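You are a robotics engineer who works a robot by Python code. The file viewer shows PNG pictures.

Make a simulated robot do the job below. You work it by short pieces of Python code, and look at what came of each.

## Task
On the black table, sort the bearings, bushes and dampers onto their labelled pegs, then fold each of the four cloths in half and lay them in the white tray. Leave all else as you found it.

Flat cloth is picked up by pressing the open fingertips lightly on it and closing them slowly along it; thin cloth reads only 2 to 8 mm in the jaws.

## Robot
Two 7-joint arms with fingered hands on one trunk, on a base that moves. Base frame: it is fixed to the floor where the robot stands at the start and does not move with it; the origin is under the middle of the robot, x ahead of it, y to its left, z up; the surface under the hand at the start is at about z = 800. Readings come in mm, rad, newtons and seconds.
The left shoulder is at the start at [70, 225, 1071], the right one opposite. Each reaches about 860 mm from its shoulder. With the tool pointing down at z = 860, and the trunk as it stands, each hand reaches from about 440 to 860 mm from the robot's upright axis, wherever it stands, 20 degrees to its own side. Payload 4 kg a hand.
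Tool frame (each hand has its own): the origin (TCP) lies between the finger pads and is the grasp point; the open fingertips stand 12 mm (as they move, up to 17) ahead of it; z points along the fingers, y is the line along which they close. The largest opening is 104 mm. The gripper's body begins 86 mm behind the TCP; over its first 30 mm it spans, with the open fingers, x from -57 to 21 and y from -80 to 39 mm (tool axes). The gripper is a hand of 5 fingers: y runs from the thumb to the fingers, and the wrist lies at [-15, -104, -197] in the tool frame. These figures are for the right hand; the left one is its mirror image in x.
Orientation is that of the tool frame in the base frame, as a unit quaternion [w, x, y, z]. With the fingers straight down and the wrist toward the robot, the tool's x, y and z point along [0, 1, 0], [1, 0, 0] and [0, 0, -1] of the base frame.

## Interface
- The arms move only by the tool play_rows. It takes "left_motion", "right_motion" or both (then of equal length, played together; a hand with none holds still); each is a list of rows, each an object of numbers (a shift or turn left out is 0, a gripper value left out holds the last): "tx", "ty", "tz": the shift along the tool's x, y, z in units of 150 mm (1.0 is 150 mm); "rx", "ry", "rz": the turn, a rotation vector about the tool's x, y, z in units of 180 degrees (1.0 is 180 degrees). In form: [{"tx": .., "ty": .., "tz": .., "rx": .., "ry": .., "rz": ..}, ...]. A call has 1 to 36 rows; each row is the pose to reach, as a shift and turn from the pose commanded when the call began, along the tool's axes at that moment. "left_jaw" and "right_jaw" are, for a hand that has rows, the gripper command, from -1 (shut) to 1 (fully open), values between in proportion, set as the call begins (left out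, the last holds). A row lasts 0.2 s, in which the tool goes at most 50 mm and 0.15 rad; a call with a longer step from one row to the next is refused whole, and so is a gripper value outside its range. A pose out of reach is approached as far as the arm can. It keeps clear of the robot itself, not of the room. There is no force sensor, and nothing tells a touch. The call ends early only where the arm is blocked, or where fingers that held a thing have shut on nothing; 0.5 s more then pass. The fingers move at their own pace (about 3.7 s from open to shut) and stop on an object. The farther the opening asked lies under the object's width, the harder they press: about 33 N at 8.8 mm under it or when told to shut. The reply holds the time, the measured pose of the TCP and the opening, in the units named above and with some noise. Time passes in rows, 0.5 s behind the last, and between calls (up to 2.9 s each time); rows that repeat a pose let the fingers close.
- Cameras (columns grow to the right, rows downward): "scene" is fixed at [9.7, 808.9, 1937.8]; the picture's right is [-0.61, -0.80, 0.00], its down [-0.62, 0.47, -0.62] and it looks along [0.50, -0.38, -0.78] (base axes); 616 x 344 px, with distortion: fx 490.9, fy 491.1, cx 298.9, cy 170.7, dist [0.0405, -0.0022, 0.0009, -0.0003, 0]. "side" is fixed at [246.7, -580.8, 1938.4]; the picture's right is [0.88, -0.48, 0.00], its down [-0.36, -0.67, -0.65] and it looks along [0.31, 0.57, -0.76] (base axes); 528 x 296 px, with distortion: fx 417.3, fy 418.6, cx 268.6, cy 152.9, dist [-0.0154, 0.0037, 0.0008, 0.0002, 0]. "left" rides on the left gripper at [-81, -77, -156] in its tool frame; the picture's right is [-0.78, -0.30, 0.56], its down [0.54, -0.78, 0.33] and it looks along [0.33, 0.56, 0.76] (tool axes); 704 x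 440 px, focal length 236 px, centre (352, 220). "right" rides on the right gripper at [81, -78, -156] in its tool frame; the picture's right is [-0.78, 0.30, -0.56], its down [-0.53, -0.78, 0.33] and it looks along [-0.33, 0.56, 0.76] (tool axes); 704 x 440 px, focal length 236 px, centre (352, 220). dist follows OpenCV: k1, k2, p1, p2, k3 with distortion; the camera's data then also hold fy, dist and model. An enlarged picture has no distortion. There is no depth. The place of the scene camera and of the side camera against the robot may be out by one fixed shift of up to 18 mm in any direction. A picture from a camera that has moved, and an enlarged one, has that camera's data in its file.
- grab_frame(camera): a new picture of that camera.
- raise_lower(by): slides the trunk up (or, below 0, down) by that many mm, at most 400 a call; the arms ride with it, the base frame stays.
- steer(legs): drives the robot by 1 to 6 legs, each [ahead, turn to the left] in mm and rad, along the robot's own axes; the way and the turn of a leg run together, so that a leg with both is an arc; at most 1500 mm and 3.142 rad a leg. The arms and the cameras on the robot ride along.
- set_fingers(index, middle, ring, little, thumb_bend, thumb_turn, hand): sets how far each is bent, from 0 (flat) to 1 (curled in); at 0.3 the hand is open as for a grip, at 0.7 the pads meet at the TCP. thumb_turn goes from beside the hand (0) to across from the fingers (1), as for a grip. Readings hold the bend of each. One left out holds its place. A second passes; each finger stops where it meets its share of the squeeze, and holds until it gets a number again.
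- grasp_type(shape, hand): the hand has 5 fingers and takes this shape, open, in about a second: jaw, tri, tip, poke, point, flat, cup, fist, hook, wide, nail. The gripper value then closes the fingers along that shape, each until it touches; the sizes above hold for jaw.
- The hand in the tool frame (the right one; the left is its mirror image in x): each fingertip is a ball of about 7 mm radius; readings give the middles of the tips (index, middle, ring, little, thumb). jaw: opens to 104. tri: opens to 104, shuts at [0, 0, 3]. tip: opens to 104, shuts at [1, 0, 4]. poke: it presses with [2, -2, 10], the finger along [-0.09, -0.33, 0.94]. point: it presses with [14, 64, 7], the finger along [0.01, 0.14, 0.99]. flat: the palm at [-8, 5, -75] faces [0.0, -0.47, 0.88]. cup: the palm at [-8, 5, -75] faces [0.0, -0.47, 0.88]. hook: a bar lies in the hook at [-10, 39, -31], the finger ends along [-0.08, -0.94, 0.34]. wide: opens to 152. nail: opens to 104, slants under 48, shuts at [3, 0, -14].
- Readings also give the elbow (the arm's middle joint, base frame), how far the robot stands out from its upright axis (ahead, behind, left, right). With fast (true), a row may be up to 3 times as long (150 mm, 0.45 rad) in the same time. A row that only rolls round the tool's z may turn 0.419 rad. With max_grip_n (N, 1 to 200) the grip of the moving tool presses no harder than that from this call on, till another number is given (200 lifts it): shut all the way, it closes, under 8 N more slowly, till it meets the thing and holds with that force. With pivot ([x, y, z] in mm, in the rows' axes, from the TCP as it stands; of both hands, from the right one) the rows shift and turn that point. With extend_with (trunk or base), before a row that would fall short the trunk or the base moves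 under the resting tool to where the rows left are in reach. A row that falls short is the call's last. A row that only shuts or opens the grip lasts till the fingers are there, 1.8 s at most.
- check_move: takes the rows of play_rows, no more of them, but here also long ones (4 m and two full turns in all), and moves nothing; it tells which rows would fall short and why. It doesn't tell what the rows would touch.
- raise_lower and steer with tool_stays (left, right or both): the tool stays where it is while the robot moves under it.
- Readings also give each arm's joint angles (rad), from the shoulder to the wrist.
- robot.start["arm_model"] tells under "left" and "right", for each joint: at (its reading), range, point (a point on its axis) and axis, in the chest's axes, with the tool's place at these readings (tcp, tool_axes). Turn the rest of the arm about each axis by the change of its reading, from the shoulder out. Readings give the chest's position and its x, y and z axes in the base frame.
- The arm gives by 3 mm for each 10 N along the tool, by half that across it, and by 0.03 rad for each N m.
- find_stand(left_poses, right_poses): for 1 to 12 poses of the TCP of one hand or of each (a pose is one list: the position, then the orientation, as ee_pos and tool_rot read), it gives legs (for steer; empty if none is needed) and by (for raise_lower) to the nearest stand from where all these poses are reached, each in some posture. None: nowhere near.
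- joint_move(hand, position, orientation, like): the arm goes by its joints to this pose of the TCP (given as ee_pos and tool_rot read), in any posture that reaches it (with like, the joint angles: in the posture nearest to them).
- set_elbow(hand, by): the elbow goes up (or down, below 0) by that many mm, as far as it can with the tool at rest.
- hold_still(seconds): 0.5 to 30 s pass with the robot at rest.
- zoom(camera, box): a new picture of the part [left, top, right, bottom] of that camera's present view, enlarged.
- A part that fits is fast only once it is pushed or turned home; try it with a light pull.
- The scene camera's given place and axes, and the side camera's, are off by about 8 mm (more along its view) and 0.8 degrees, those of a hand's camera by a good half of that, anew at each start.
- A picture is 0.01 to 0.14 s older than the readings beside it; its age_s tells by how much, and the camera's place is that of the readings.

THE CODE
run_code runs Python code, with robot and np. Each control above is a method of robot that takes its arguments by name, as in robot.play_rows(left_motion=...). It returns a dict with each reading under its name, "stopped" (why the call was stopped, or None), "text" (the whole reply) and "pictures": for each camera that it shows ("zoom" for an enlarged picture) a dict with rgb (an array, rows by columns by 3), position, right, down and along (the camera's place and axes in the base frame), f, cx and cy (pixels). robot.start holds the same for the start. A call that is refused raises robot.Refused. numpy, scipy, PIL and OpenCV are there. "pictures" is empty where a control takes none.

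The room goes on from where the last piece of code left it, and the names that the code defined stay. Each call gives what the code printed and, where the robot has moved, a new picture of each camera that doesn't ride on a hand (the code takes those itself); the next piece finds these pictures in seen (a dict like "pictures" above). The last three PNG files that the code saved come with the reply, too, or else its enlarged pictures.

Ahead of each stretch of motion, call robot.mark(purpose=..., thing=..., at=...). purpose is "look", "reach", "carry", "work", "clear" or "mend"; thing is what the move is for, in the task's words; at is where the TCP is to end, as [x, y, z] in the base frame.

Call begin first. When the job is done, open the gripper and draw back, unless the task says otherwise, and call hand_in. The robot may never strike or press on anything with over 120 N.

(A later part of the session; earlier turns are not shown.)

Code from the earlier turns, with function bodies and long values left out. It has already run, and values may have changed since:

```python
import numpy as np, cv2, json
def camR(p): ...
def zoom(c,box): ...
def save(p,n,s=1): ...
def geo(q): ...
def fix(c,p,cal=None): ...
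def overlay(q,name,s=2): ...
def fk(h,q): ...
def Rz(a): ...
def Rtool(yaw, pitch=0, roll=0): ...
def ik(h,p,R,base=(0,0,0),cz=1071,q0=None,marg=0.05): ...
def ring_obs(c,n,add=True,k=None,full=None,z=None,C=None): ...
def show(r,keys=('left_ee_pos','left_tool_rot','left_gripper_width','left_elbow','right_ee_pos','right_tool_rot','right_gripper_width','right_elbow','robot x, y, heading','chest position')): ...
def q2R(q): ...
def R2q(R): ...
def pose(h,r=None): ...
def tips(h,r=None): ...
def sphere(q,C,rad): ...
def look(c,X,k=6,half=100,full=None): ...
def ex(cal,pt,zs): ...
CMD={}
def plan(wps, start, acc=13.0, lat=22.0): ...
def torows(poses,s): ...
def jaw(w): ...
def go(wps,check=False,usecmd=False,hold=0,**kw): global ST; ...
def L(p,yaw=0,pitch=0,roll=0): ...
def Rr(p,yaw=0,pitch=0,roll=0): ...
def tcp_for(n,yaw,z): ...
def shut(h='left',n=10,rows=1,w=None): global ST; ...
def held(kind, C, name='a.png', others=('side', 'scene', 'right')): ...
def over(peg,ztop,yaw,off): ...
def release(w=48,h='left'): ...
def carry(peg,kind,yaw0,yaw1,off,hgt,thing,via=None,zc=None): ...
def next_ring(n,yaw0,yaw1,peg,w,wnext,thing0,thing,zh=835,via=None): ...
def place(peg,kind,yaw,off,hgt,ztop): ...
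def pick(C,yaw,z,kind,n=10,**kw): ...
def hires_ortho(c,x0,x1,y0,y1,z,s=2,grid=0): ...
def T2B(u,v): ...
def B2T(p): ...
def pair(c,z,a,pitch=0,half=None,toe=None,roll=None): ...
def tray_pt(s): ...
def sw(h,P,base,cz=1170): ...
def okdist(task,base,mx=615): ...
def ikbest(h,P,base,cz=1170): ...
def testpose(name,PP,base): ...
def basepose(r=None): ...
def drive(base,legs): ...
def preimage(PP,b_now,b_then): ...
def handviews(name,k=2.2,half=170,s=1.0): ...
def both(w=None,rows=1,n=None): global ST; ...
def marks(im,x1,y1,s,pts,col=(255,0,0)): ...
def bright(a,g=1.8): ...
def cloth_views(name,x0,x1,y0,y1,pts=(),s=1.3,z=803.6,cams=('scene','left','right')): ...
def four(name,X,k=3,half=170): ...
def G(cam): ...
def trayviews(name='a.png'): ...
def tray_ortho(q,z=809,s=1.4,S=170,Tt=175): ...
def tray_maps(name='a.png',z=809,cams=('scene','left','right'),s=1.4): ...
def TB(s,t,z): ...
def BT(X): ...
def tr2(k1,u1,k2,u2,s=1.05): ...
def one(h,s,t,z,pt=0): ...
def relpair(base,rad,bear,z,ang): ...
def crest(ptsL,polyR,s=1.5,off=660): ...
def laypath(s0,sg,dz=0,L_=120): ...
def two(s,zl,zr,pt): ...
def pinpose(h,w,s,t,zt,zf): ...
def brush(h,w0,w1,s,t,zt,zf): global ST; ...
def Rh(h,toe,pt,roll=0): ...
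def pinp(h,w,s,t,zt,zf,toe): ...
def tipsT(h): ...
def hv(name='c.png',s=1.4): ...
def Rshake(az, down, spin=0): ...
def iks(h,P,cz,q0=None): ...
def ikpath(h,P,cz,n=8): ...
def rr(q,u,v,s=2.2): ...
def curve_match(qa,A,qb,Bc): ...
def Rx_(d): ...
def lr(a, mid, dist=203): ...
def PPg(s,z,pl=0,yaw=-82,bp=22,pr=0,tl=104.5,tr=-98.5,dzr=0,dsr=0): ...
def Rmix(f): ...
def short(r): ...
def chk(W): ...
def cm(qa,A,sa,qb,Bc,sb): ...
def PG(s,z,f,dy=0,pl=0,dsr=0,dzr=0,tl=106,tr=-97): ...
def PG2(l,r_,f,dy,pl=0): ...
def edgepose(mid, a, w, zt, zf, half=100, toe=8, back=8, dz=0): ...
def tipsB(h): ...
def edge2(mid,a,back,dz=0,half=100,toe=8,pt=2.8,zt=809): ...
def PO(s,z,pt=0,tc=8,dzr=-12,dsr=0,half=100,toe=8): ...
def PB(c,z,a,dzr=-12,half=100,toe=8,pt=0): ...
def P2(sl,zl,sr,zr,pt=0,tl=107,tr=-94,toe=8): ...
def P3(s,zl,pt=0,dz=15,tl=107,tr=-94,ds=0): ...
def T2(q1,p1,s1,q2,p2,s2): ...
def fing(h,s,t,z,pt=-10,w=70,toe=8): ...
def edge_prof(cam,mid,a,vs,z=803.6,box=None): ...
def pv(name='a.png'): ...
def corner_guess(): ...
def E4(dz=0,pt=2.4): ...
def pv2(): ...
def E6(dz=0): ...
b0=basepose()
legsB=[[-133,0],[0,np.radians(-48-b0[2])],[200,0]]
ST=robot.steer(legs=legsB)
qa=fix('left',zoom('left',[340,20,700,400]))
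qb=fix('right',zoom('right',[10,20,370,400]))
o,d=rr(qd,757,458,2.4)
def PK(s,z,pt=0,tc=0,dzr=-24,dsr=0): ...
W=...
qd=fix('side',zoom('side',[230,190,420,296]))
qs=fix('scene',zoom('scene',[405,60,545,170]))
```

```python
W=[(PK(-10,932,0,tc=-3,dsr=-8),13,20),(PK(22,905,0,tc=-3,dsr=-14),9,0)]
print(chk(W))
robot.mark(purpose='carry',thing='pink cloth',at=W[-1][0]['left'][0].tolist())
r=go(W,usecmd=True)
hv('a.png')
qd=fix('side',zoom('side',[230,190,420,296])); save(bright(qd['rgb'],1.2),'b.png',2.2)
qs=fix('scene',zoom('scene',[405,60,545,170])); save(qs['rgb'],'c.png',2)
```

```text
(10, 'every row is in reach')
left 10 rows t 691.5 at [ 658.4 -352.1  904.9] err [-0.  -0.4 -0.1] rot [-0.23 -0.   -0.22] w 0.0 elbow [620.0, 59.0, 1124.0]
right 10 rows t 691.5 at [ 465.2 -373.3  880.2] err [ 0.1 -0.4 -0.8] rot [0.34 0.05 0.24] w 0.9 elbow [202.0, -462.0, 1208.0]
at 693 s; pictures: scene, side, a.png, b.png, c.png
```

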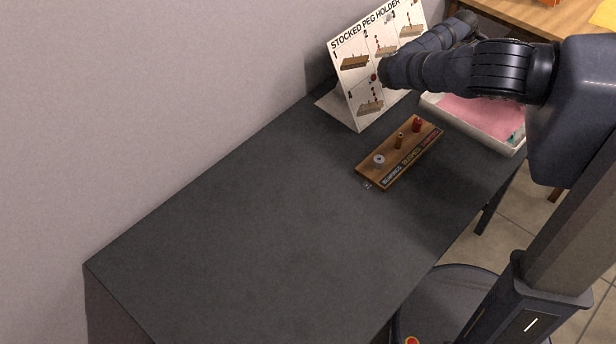

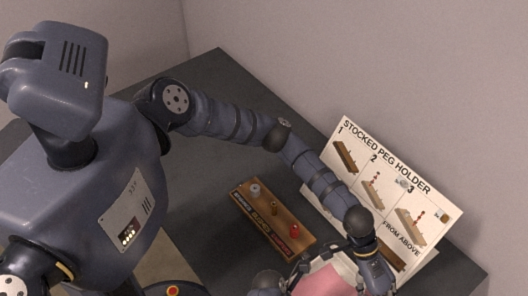

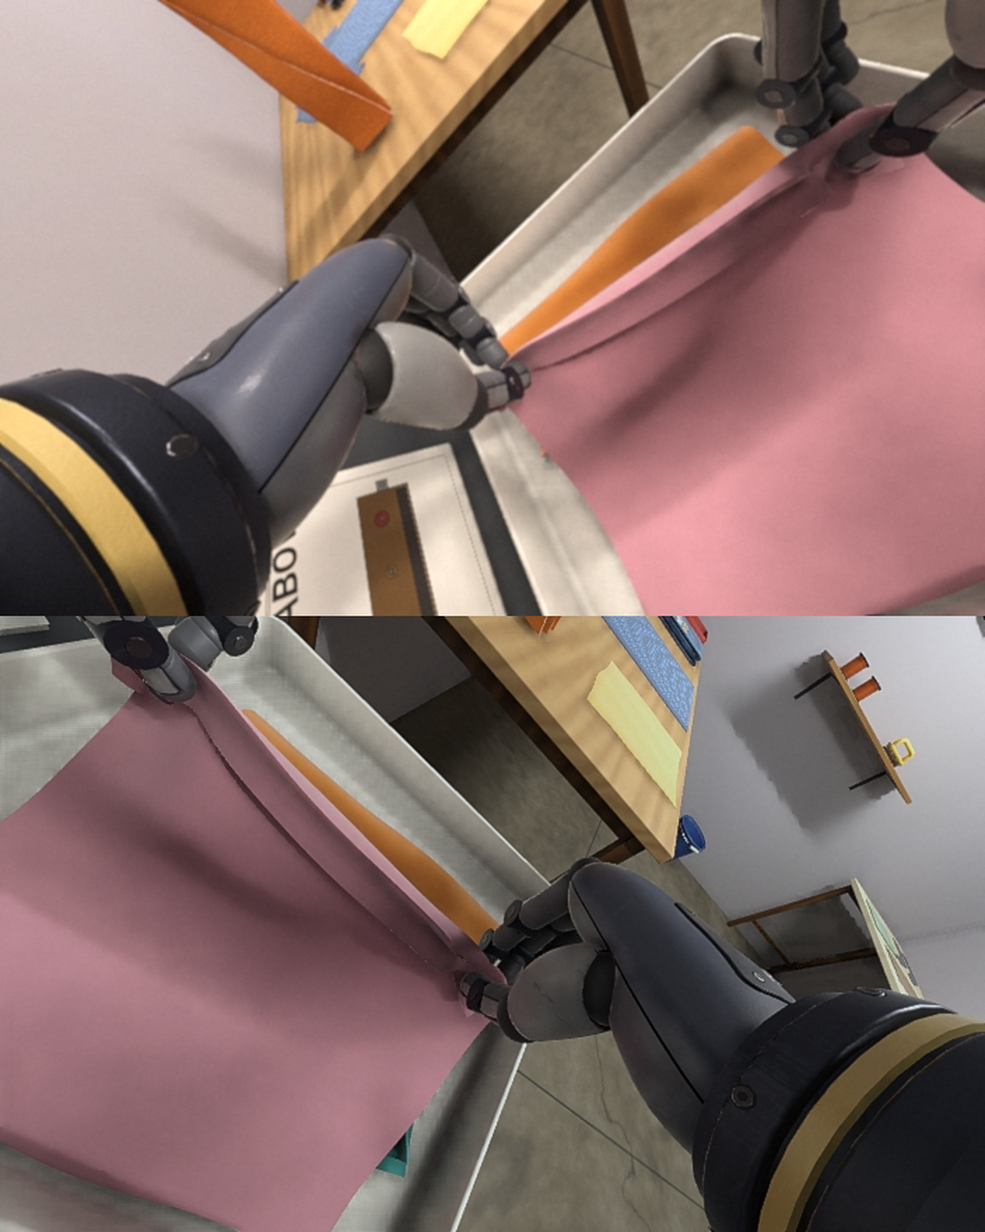

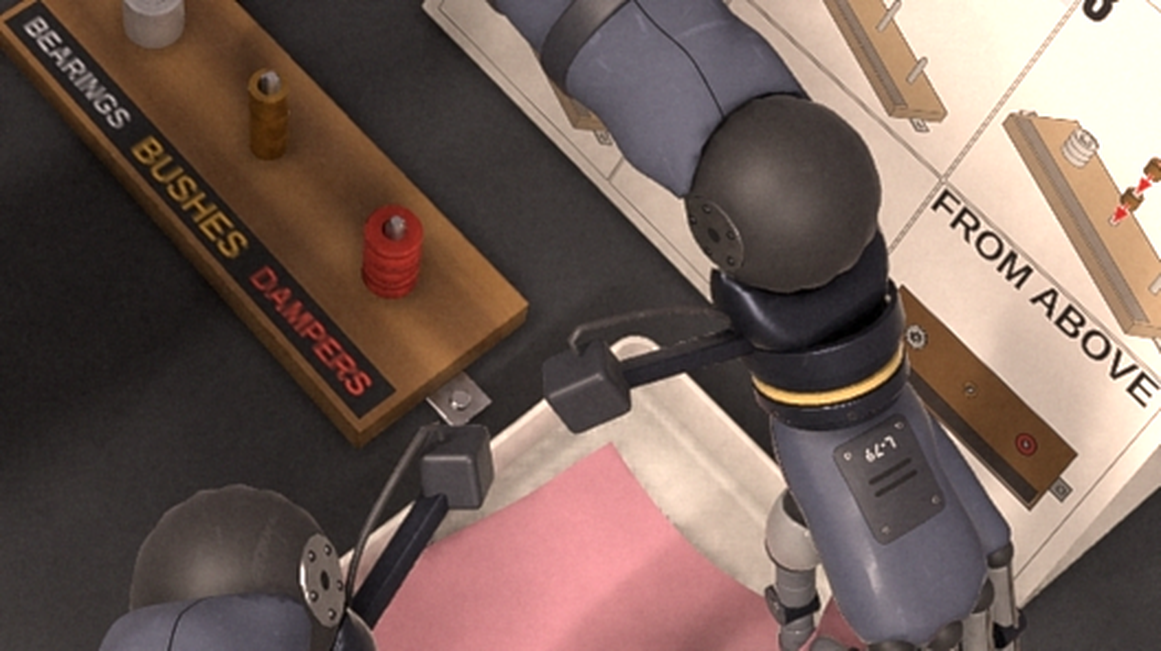

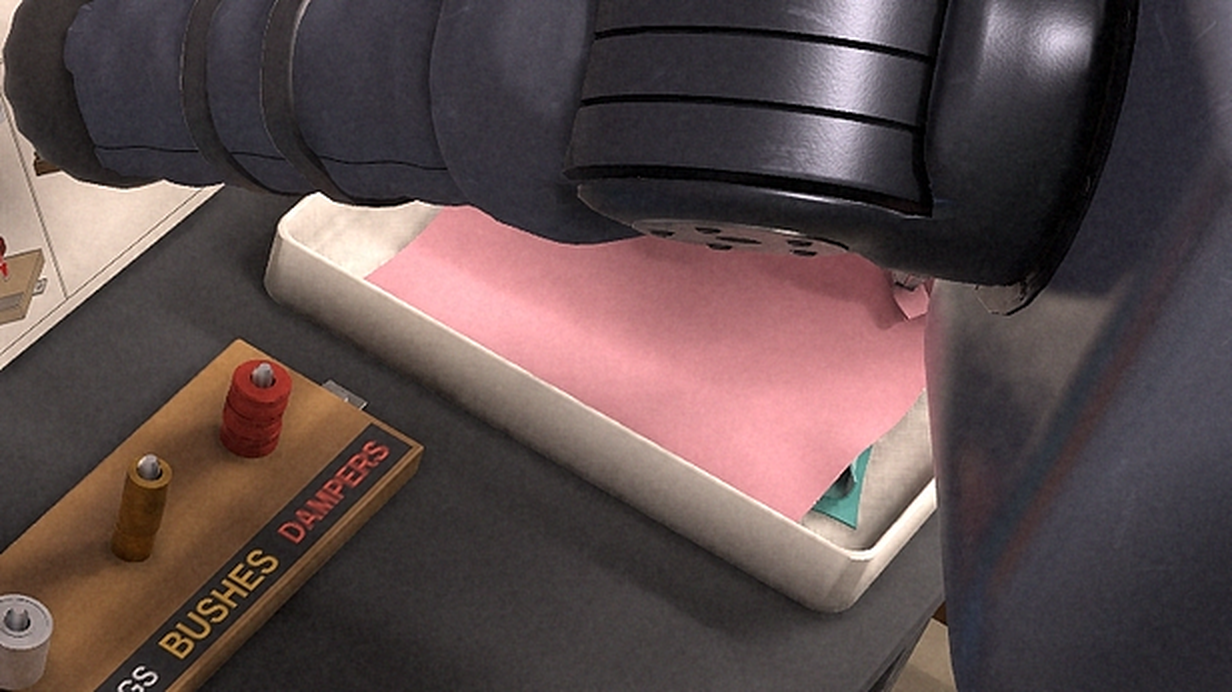

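```python
ims=[tray_ortho(q,809,1.4) for q in (qd,G('left'),G('right'))]; save(np.hstack(ims),'a.png')
def hit(q,p,s,z):
    o,d=rr(q,*p,s); return BT(o+d*(z-o[2])/d[2]).round()
for p in [(612,444),(500,508),(430,548)]: print([hit(qd,p,2.2,z).tolist() for z in (808,820)])
```

```text
[[-124.0, 130.0, 808.0], [-121.0, 125.0, 820.0]]
[[-133.0, 67.0, 808.0], [-130.0, 62.0, 820.0]]
[[-139.0, 28.0, 808.0], [-136.0, 24.0, 820.0]]
at 693 s; pictures: a.png
```

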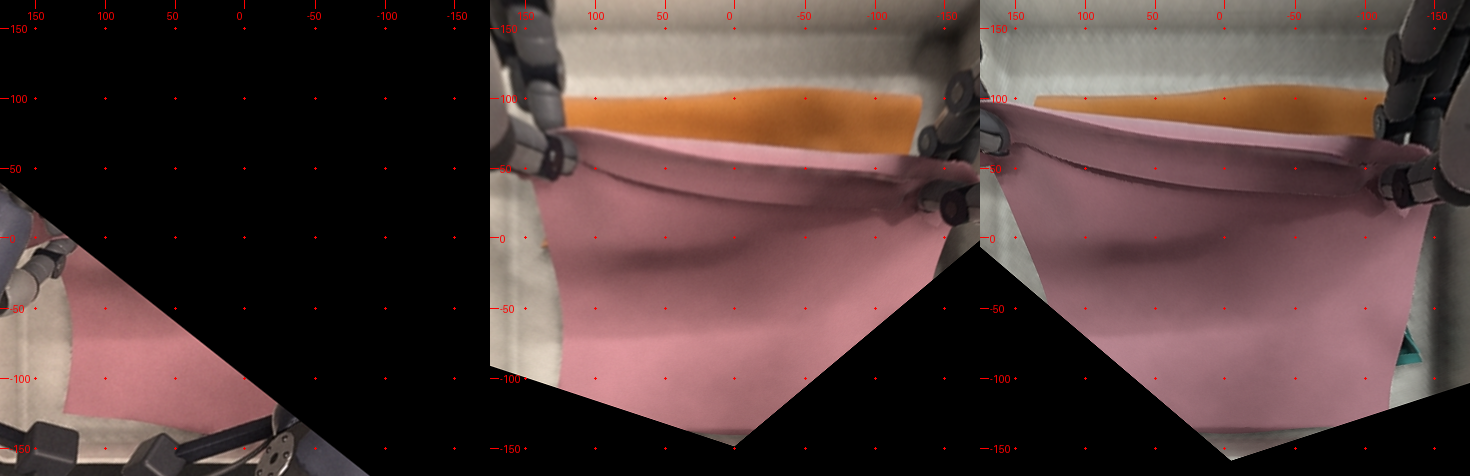

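```python
def PQ(sl,zl,sr,zr,pt,tl=95,tr=-99): return P2(sl,zl,sr,zr,pt,tl,tr)
W=[(PQ(27,904,22,880,0),7,4),(PQ(-18,890,-12,872,-10),14,18),(PQ(-62,856,-42,852,-22),10,0)]
print(chk(W))
robot.mark(purpose='work',thing='pink cloth',at=TB(-98,95,828).tolist())
r=go(W,usecmd=True)
def views():
    tray_maps('a.png',z=818)
    qa=fix('left',zoom('left',[330,0,700,340])); qb=fix('right',zoom('right',[40,20,390,340]))
    save(bright(np.vstack([qa['rgb'],qb['rgb']]),1.2),'c.png',1.6)
    qs=fix('scene',zoom('scene',[415,75,535,160])); save(qs['rgb'],'b.png',2); return qa,qb,qs
qa,qb,qs=views()
```

```text
(13, 'every row is in reach')
left 13 rows t 695.5 at [ 644.3 -268.9  855.5] err [ 0.1 -0.  -0.5] rot [ 0.08  0.07 -0.05] w 0.0 elbow [621.0, 59.0, 1127.0]
right 13 rows t 695.5 at [ 457.3 -323.9  851.7] err [ 0.3 -0.3 -0.3] rot [ 0.06 -0.26  0.18] w 0.9 elbow [180.0, -465.0, 1186.0]
at 697 s; pictures: scene, side, a.png, c.png, b.png
```

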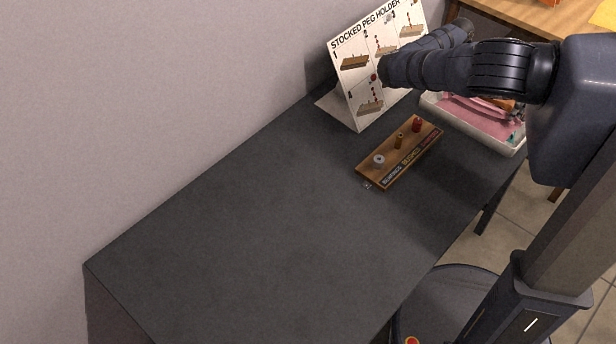

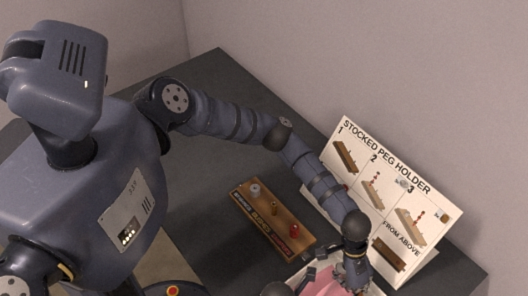

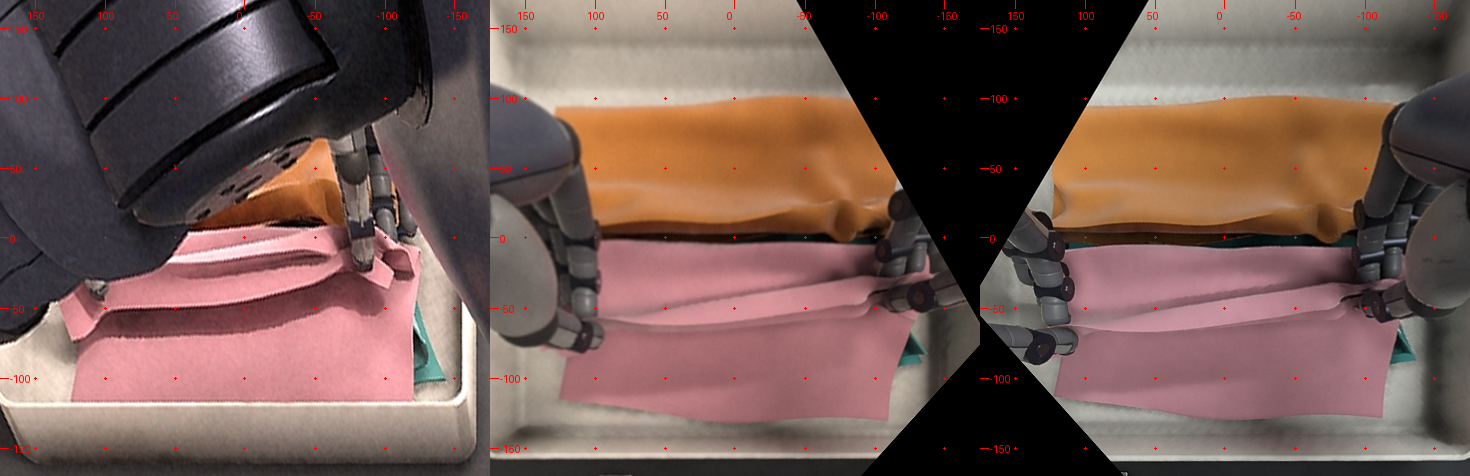

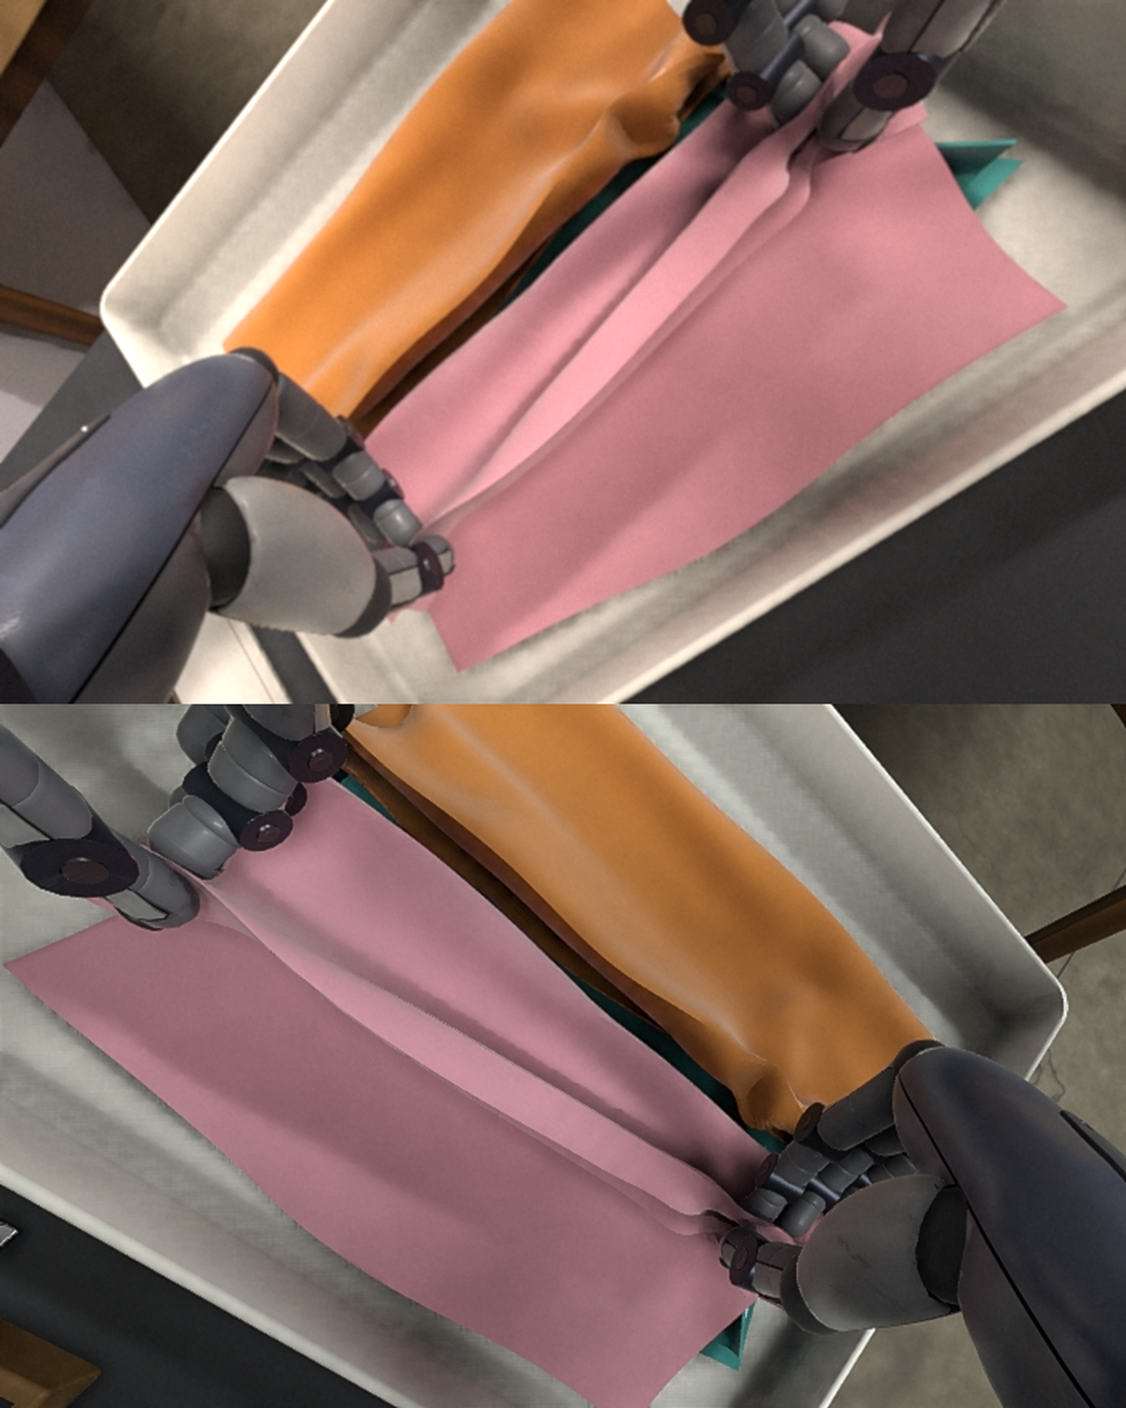

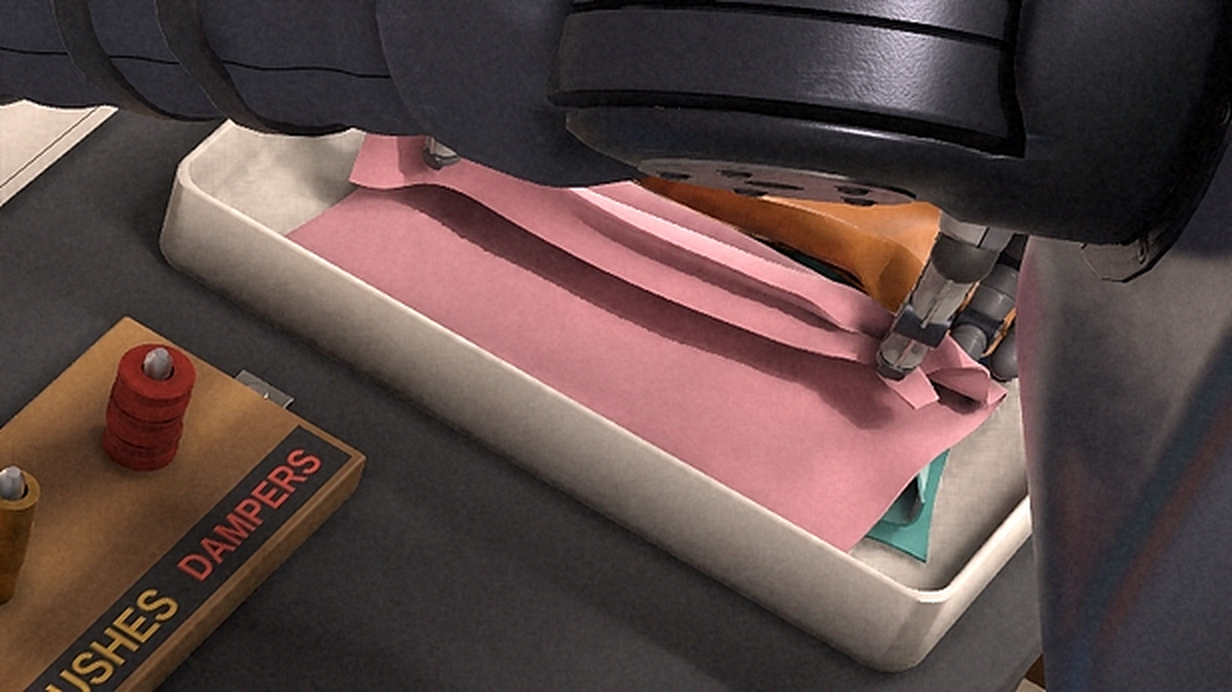

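```python
qa=fix('left',zoom('left',[330,0,700,340])); qb=fix('right',zoom('right',[40,20,390,340]))
hemS=[(352,182),(435,184),(520,225),(620,280),(720,322),(800,350),(870,365),(917,408)]
hemL=[(455,510),(520,472),(600,415),(700,325),(770,245),(808,200)]
hemR=[(210,915-704),(260,945-704),(330,1005-704),(450,1085-704),(560,1155-704),(660,1222-704),(720,1235-704)]
cm(qs,hemS[1:-1],2.0,qa,hemL,1.6); cm(qs,hemS[1:-1],2.0,qb,hemR,1.6)
T2(qs,(352,182),2,qa,(390,620),1.6); T2(qs,(917,408),2,qa,(928,118),1.6)
T2(qa,(458,671),1.6,qb,(5,965-704),1.6)
print(tipsT('left'),tipsT('right'))
```

```text
(435, 184) [([455.0, 510.0], [-61.0, 87.0, 827.0], np.float64(6.6))]
(520, 225) [([507.0, 480.0], [-65.0, 54.0, 833.0], np.float64(0.1))]
(620, 280) [([607.0, 409.0], [-69.0, 9.0, 837.0], np.float64(0.1))]
(720, 322) [([702.0, 322.0], [-67.0, -32.0, 840.0], np.float64(0.1))]
(800, 350) [([771.0, 243.0], [-61.0, -62.0, 842.0], np.float64(0.1))]
(870, 365) [([808.0, 200.0], [-55.0, -82.0, 841.0], np.float64(4.8))]
(435, 184) [([219.0, 216.0], [-68.0, 91.0, 833.0], np.float64(0.0))]
(520, 225) [([334.0, 304.0], [-68.0, 53.0, 836.0], np.float64(0.0))]
(620, 280) [([465.0, 391.0], [-65.0, 10.0, 833.0], np.float64(0.1))]
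(720, 322) [([570.0, 458.0], [-61.0, -30.0, 835.0], np.float64(0.3))]
(800, 350) [([646.0, 509.0], [-59.0, -61.0, 840.0], np.float64(0.0))]
(870, 365) [([712.0, 529.0], [-51.0, -85.0, 842.0], np.float64(0.1))]
(352, 182) [-80.6 125.  829.3] 7.3
(917, 408) [ -62.8 -109.   845.6] 0.2
(458, 671) [-115.9  132.2  804.2] 0.3
[[-59.8  91.7 856.9]
 [-48.8 104.1 845.4]
 [-34.1 117.7 843. ]
 [  3.1 129.8 849.7]
 [-73.1  89.5 857.3]] [[ -34.4  -91.   844.2]
 [ -27.7 -107.8  842.8]
 [ -12.1 -121.5  839.4]
 [  21.9 -132.7  844.5]
 [ -48.3  -92.8  852.1]]
at 697 s; pictures: 2061_zoom.png, 2062_zoom.png
```

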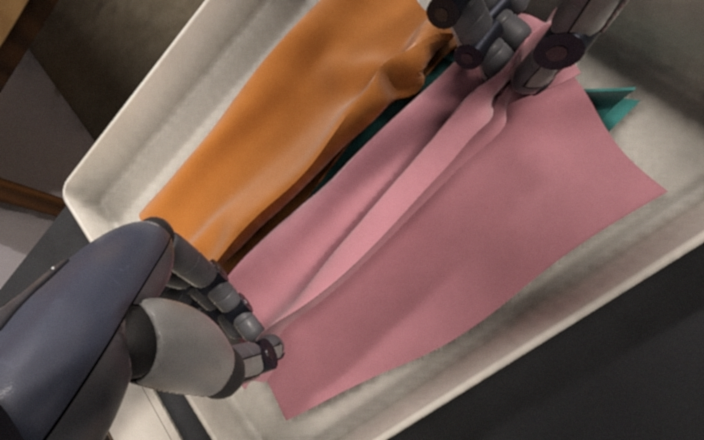

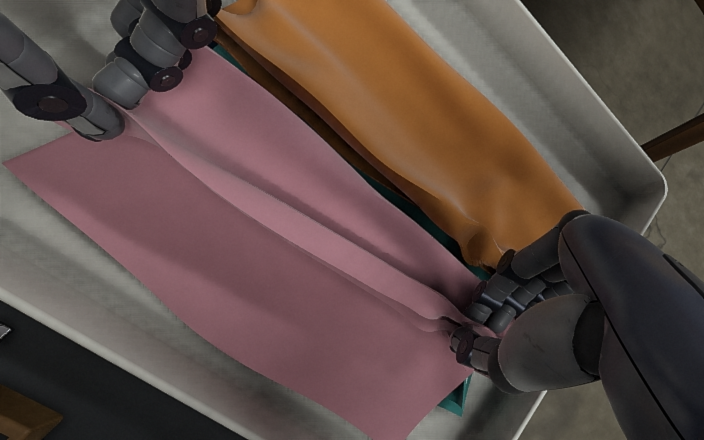

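```python
W=[(PQ(-99,845,-73,848,-22),9,5),(PQ(-97,837,-72,843,-19),5,3),(PQ(-88,831,-67,838,-12),5,0)]
print(chk(W))
r=go(W,usecmd=True)
qa,qb,qs=views(); print(tipsT('left'),tipsT('right'))
```

```text
(15, 'every row is in reach')
left 15 rows t 700.1 at [ 639.8 -244.1  831.4] err [ 0.2 -0.8  0.4] rot [-0.02 -0.07 -0.1 ] w 0.0 elbow [617.0, 117.0, 1122.0]
right 15 rows t 700.1 at [ 452.8 -299.3  838.1] err [ 0.3 -0.3  0.1] rot [ 0.18 -0.01  0.12] w 0.6 elbow [203.0, -442.0, 1175.0]
[[-85.3  91.8 833.1]
 [-72.4 104.1 823.8]
 [-57.6 117.7 824. ]
 [-22.  129.8 837.2]
 [-98.4  89.6 831.2]] [[ -60.1  -91.4  834.9]
 [ -51.4 -107.8  831.7]
 [ -35.5 -121.6  831.1]
 [  -2.8 -132.7  842. ]
 [ -76.   -93.9  836.8]]
at 700 s; pictures: scene, side, a.png, c.png, b.png
```

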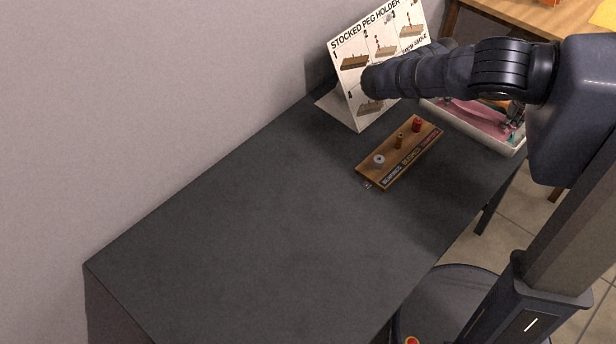

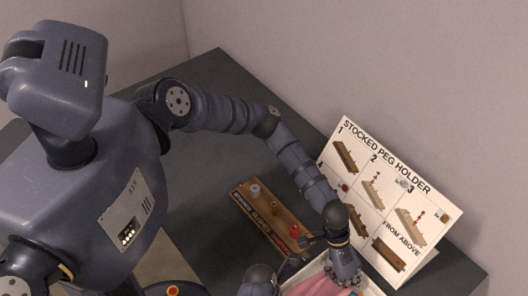

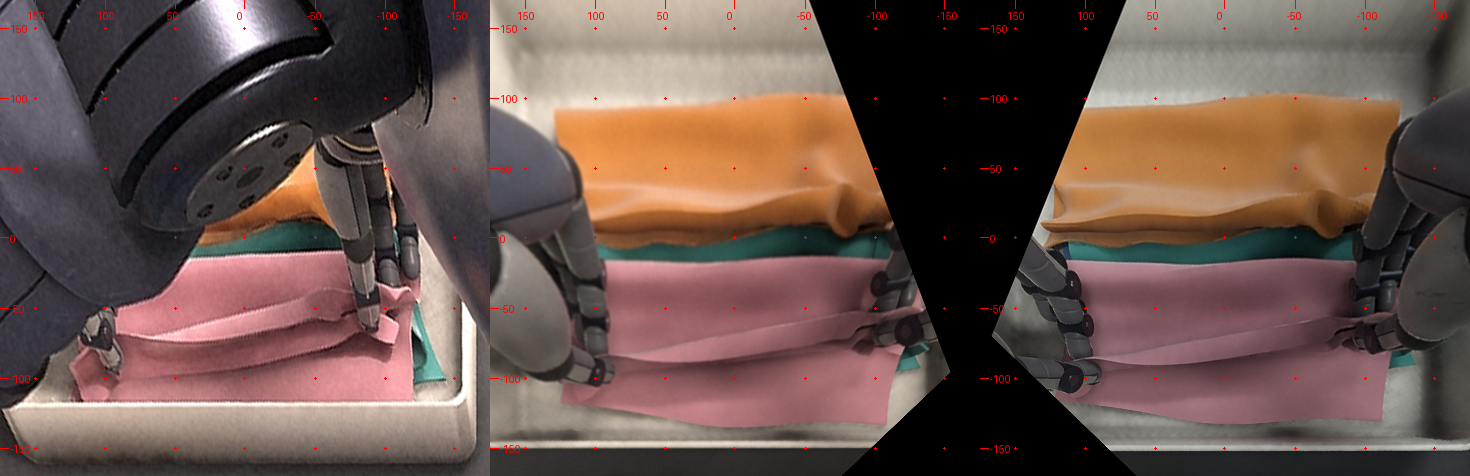

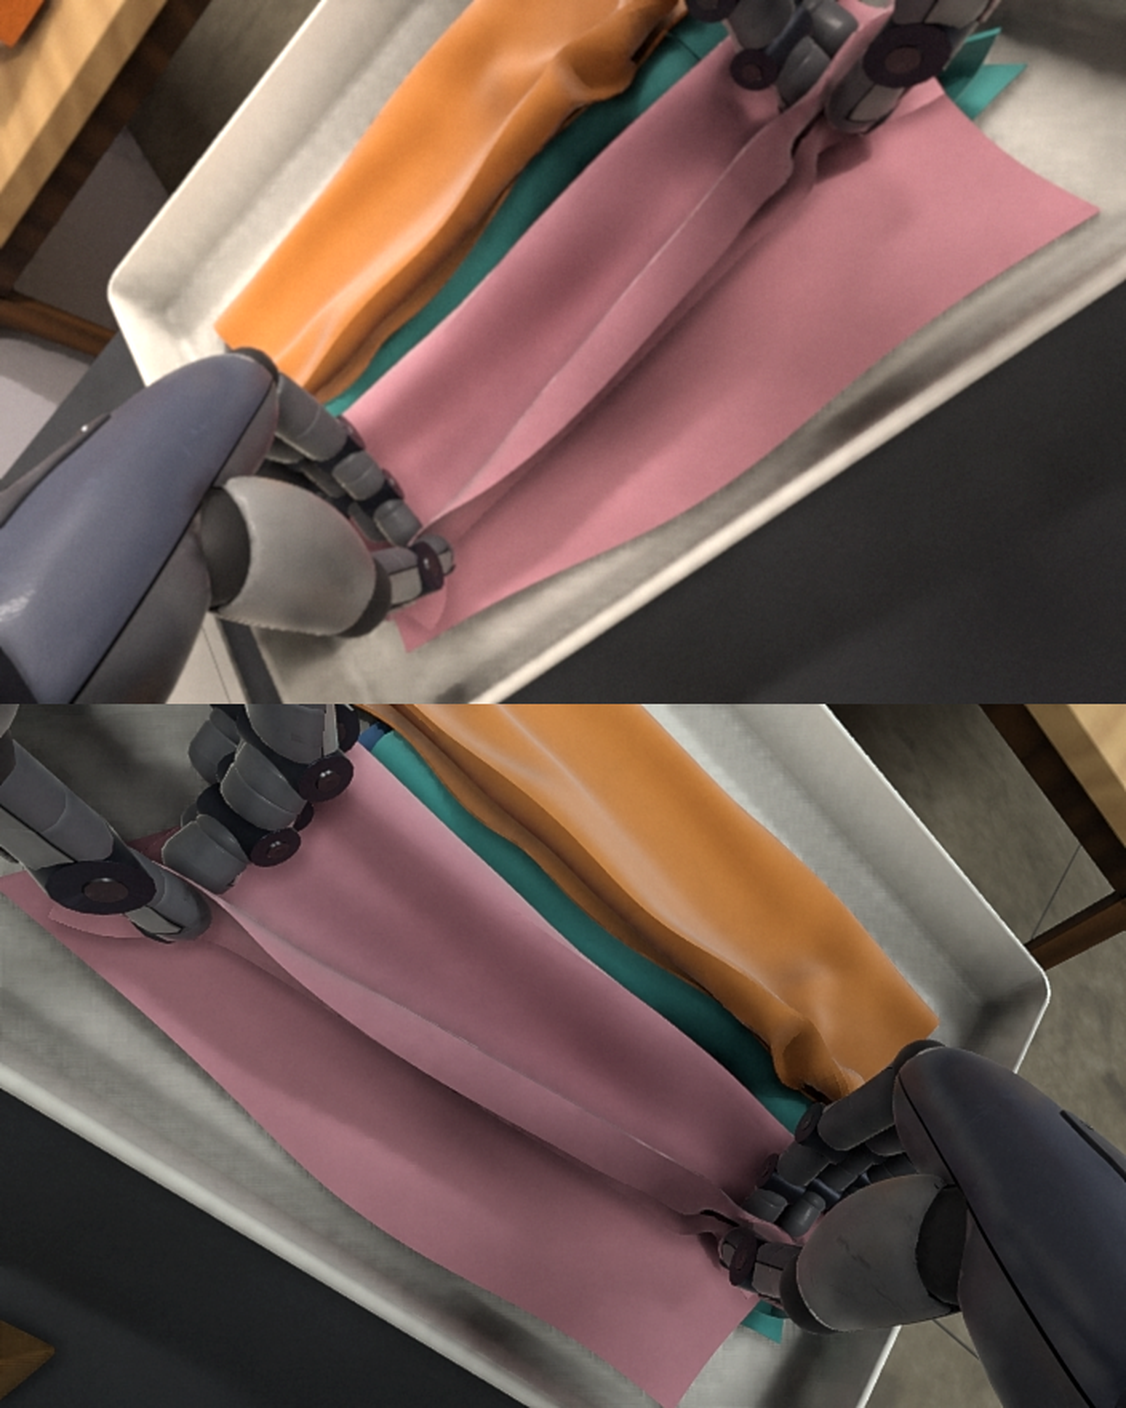

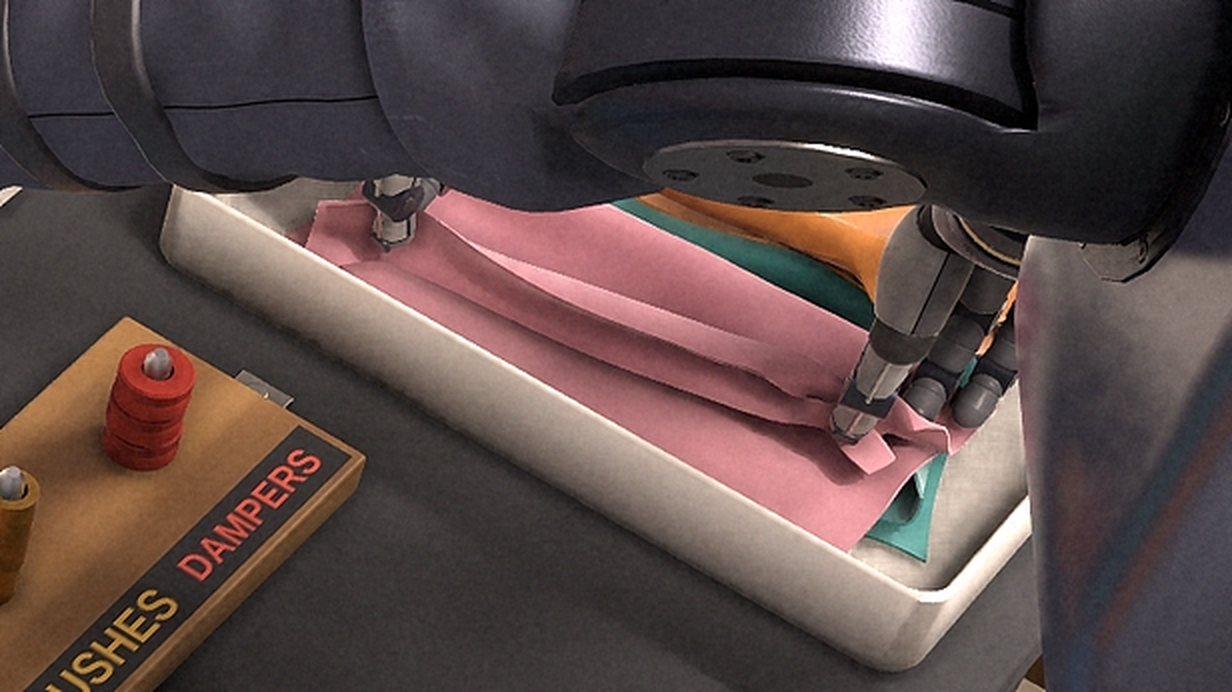

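```python
robot.mark(purpose='clear',thing='pink cloth',at=TB(-84,95,858).tolist())
ST=robot.set_fingers(hand='left',index=.66,middle=.64,thumb_bend=.56)
ST=robot.set_fingers(hand='right',index=.58,middle=.6,thumb_bend=.5)
print(tipsT('left'),tipsT('right'))
r=go([(PQ(-84,858,-65,868,-8),8,0)],usecmd=True)
qa,qb,qs=views()
```

```text
[[ -77.5   87.3  825.3]
 [ -72.   104.   823.8]
 [ -57.9  117.8  823.6]
 [ -22.3  129.9  836.8]
 [-114.9   94.1  833.6]] [[ -45.2  -89.4  828.9]
 [ -47.1 -107.4  829.4]
 [ -35.7 -121.7  830.8]
 [  -3.1 -132.7  841.8]
 [-102.7  -99.7  841.4]]
left 5 rows t 703.8 at [ 640.5 -247.3  857.7] err [ 0.2 -0.1 -0.3] rot [ 0.13  0.11 -0.1 ] w 23.9 elbow [621.0, 132.0, 1130.0]
right 5 rows t 703.8 at [ 452.8 -300.8  867.7] err [-0.1  0.1 -0.3] rot [0.13 0.08 0.06] w 43.1 elbow [209.0, -445.0, 1187.0]
at 704 s; pictures: scene, side, a.png, c.png, b.png
```

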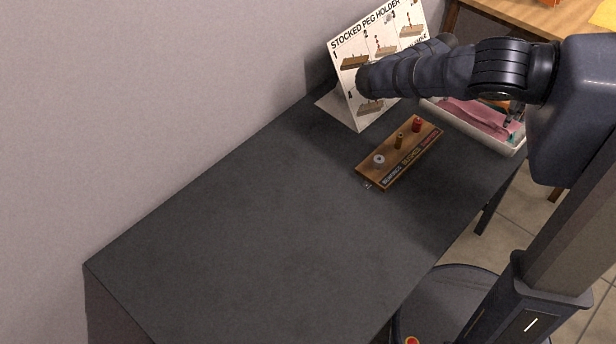

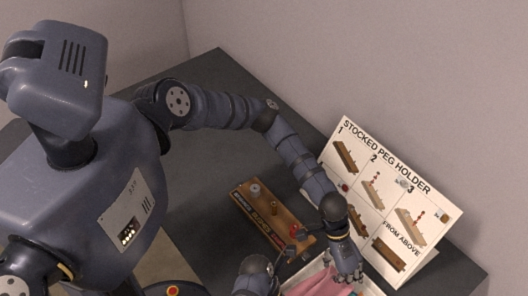

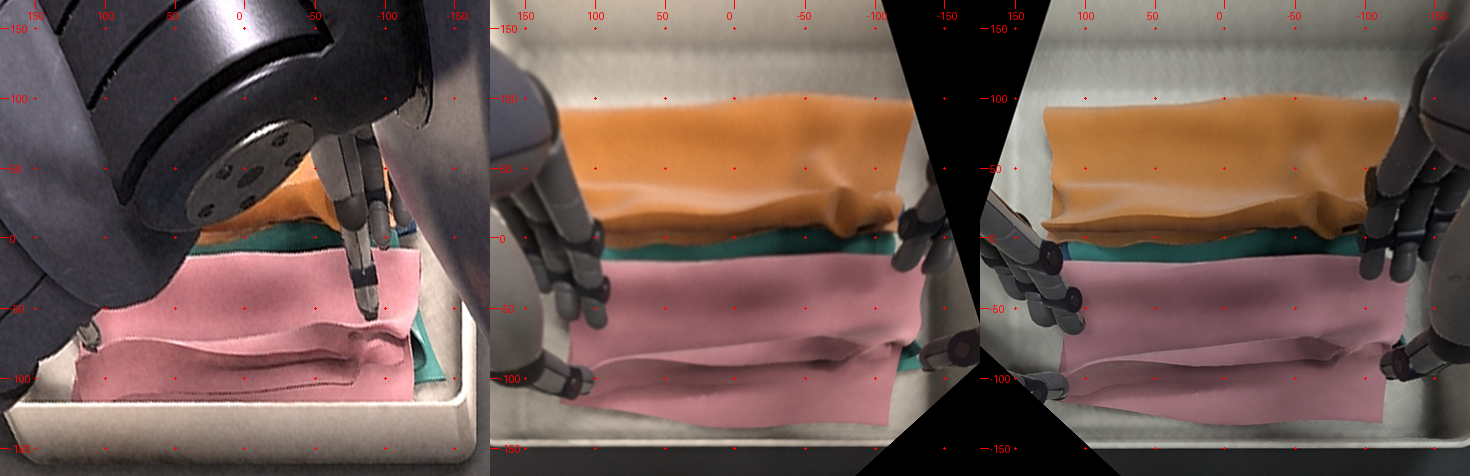

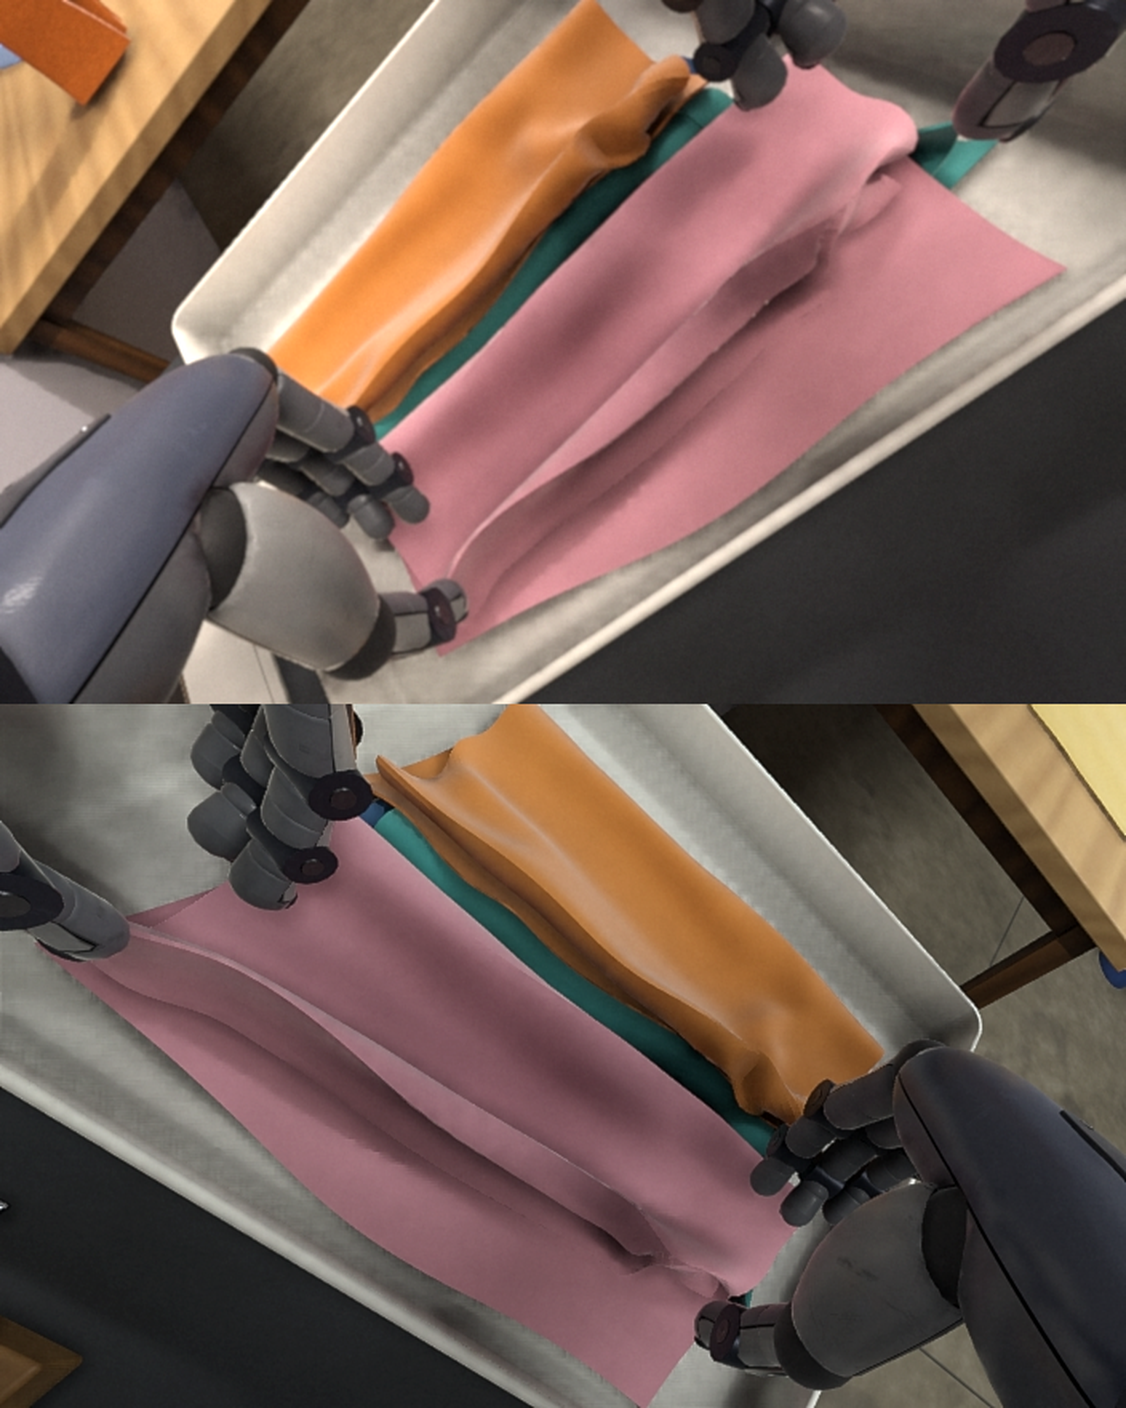

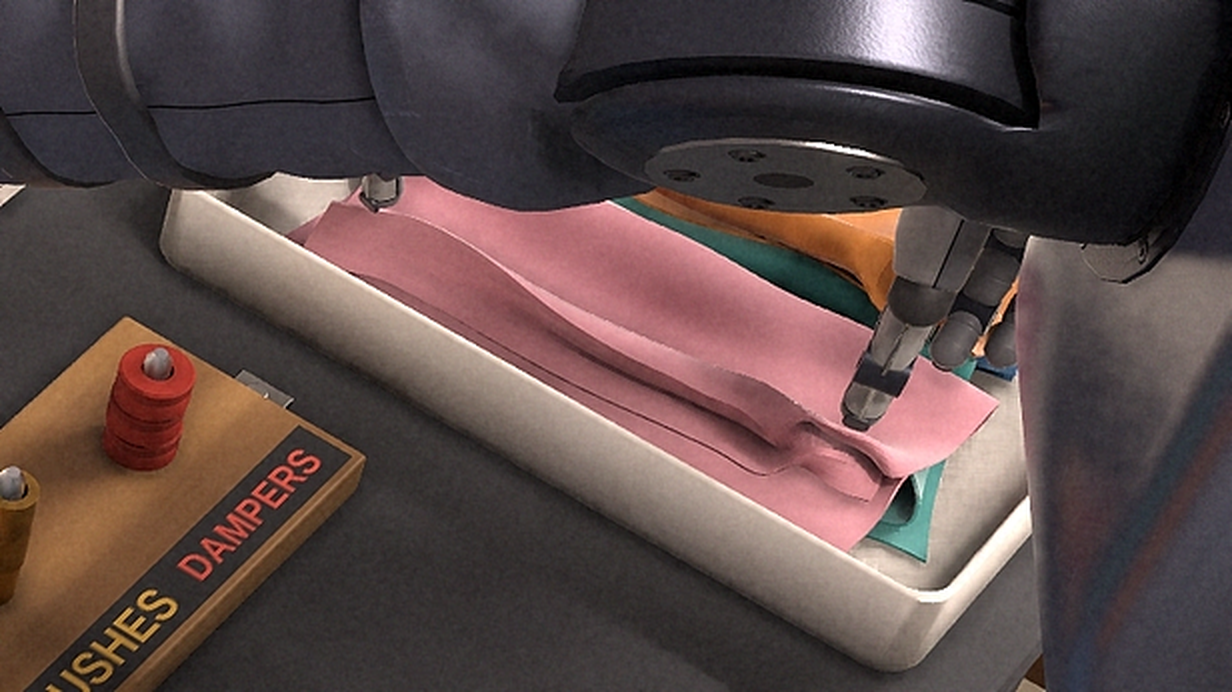

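```python
qa=fix('left',zoom('left',[490,20,680,220])); qb=fix('right',zoom('right',[200,200,380,350])); qs=fix('scene',zoom('scene',[465,115,520,150]))
save(bright(qa['rgb'],1.25),'a.png',2); save(bright(qb['rgb'],1.5),'b.png',2); save(qs['rgb'],'c.png',2)
print(ST['right_fingertips'],ST['right_bend'])
```

```text
[[6.1, 24.3, 4.1], [-11.4, 19.7, 4.0], [-27.1, 28.4, 0.3], [-42.3, 56.1, -17.3], [4.4, -35.4, 4.0]] [0.58, 0.6, 0.55, 0.31, 0.51, 0.98]
at 704 s; pictures: a.png, b.png, c.png
```

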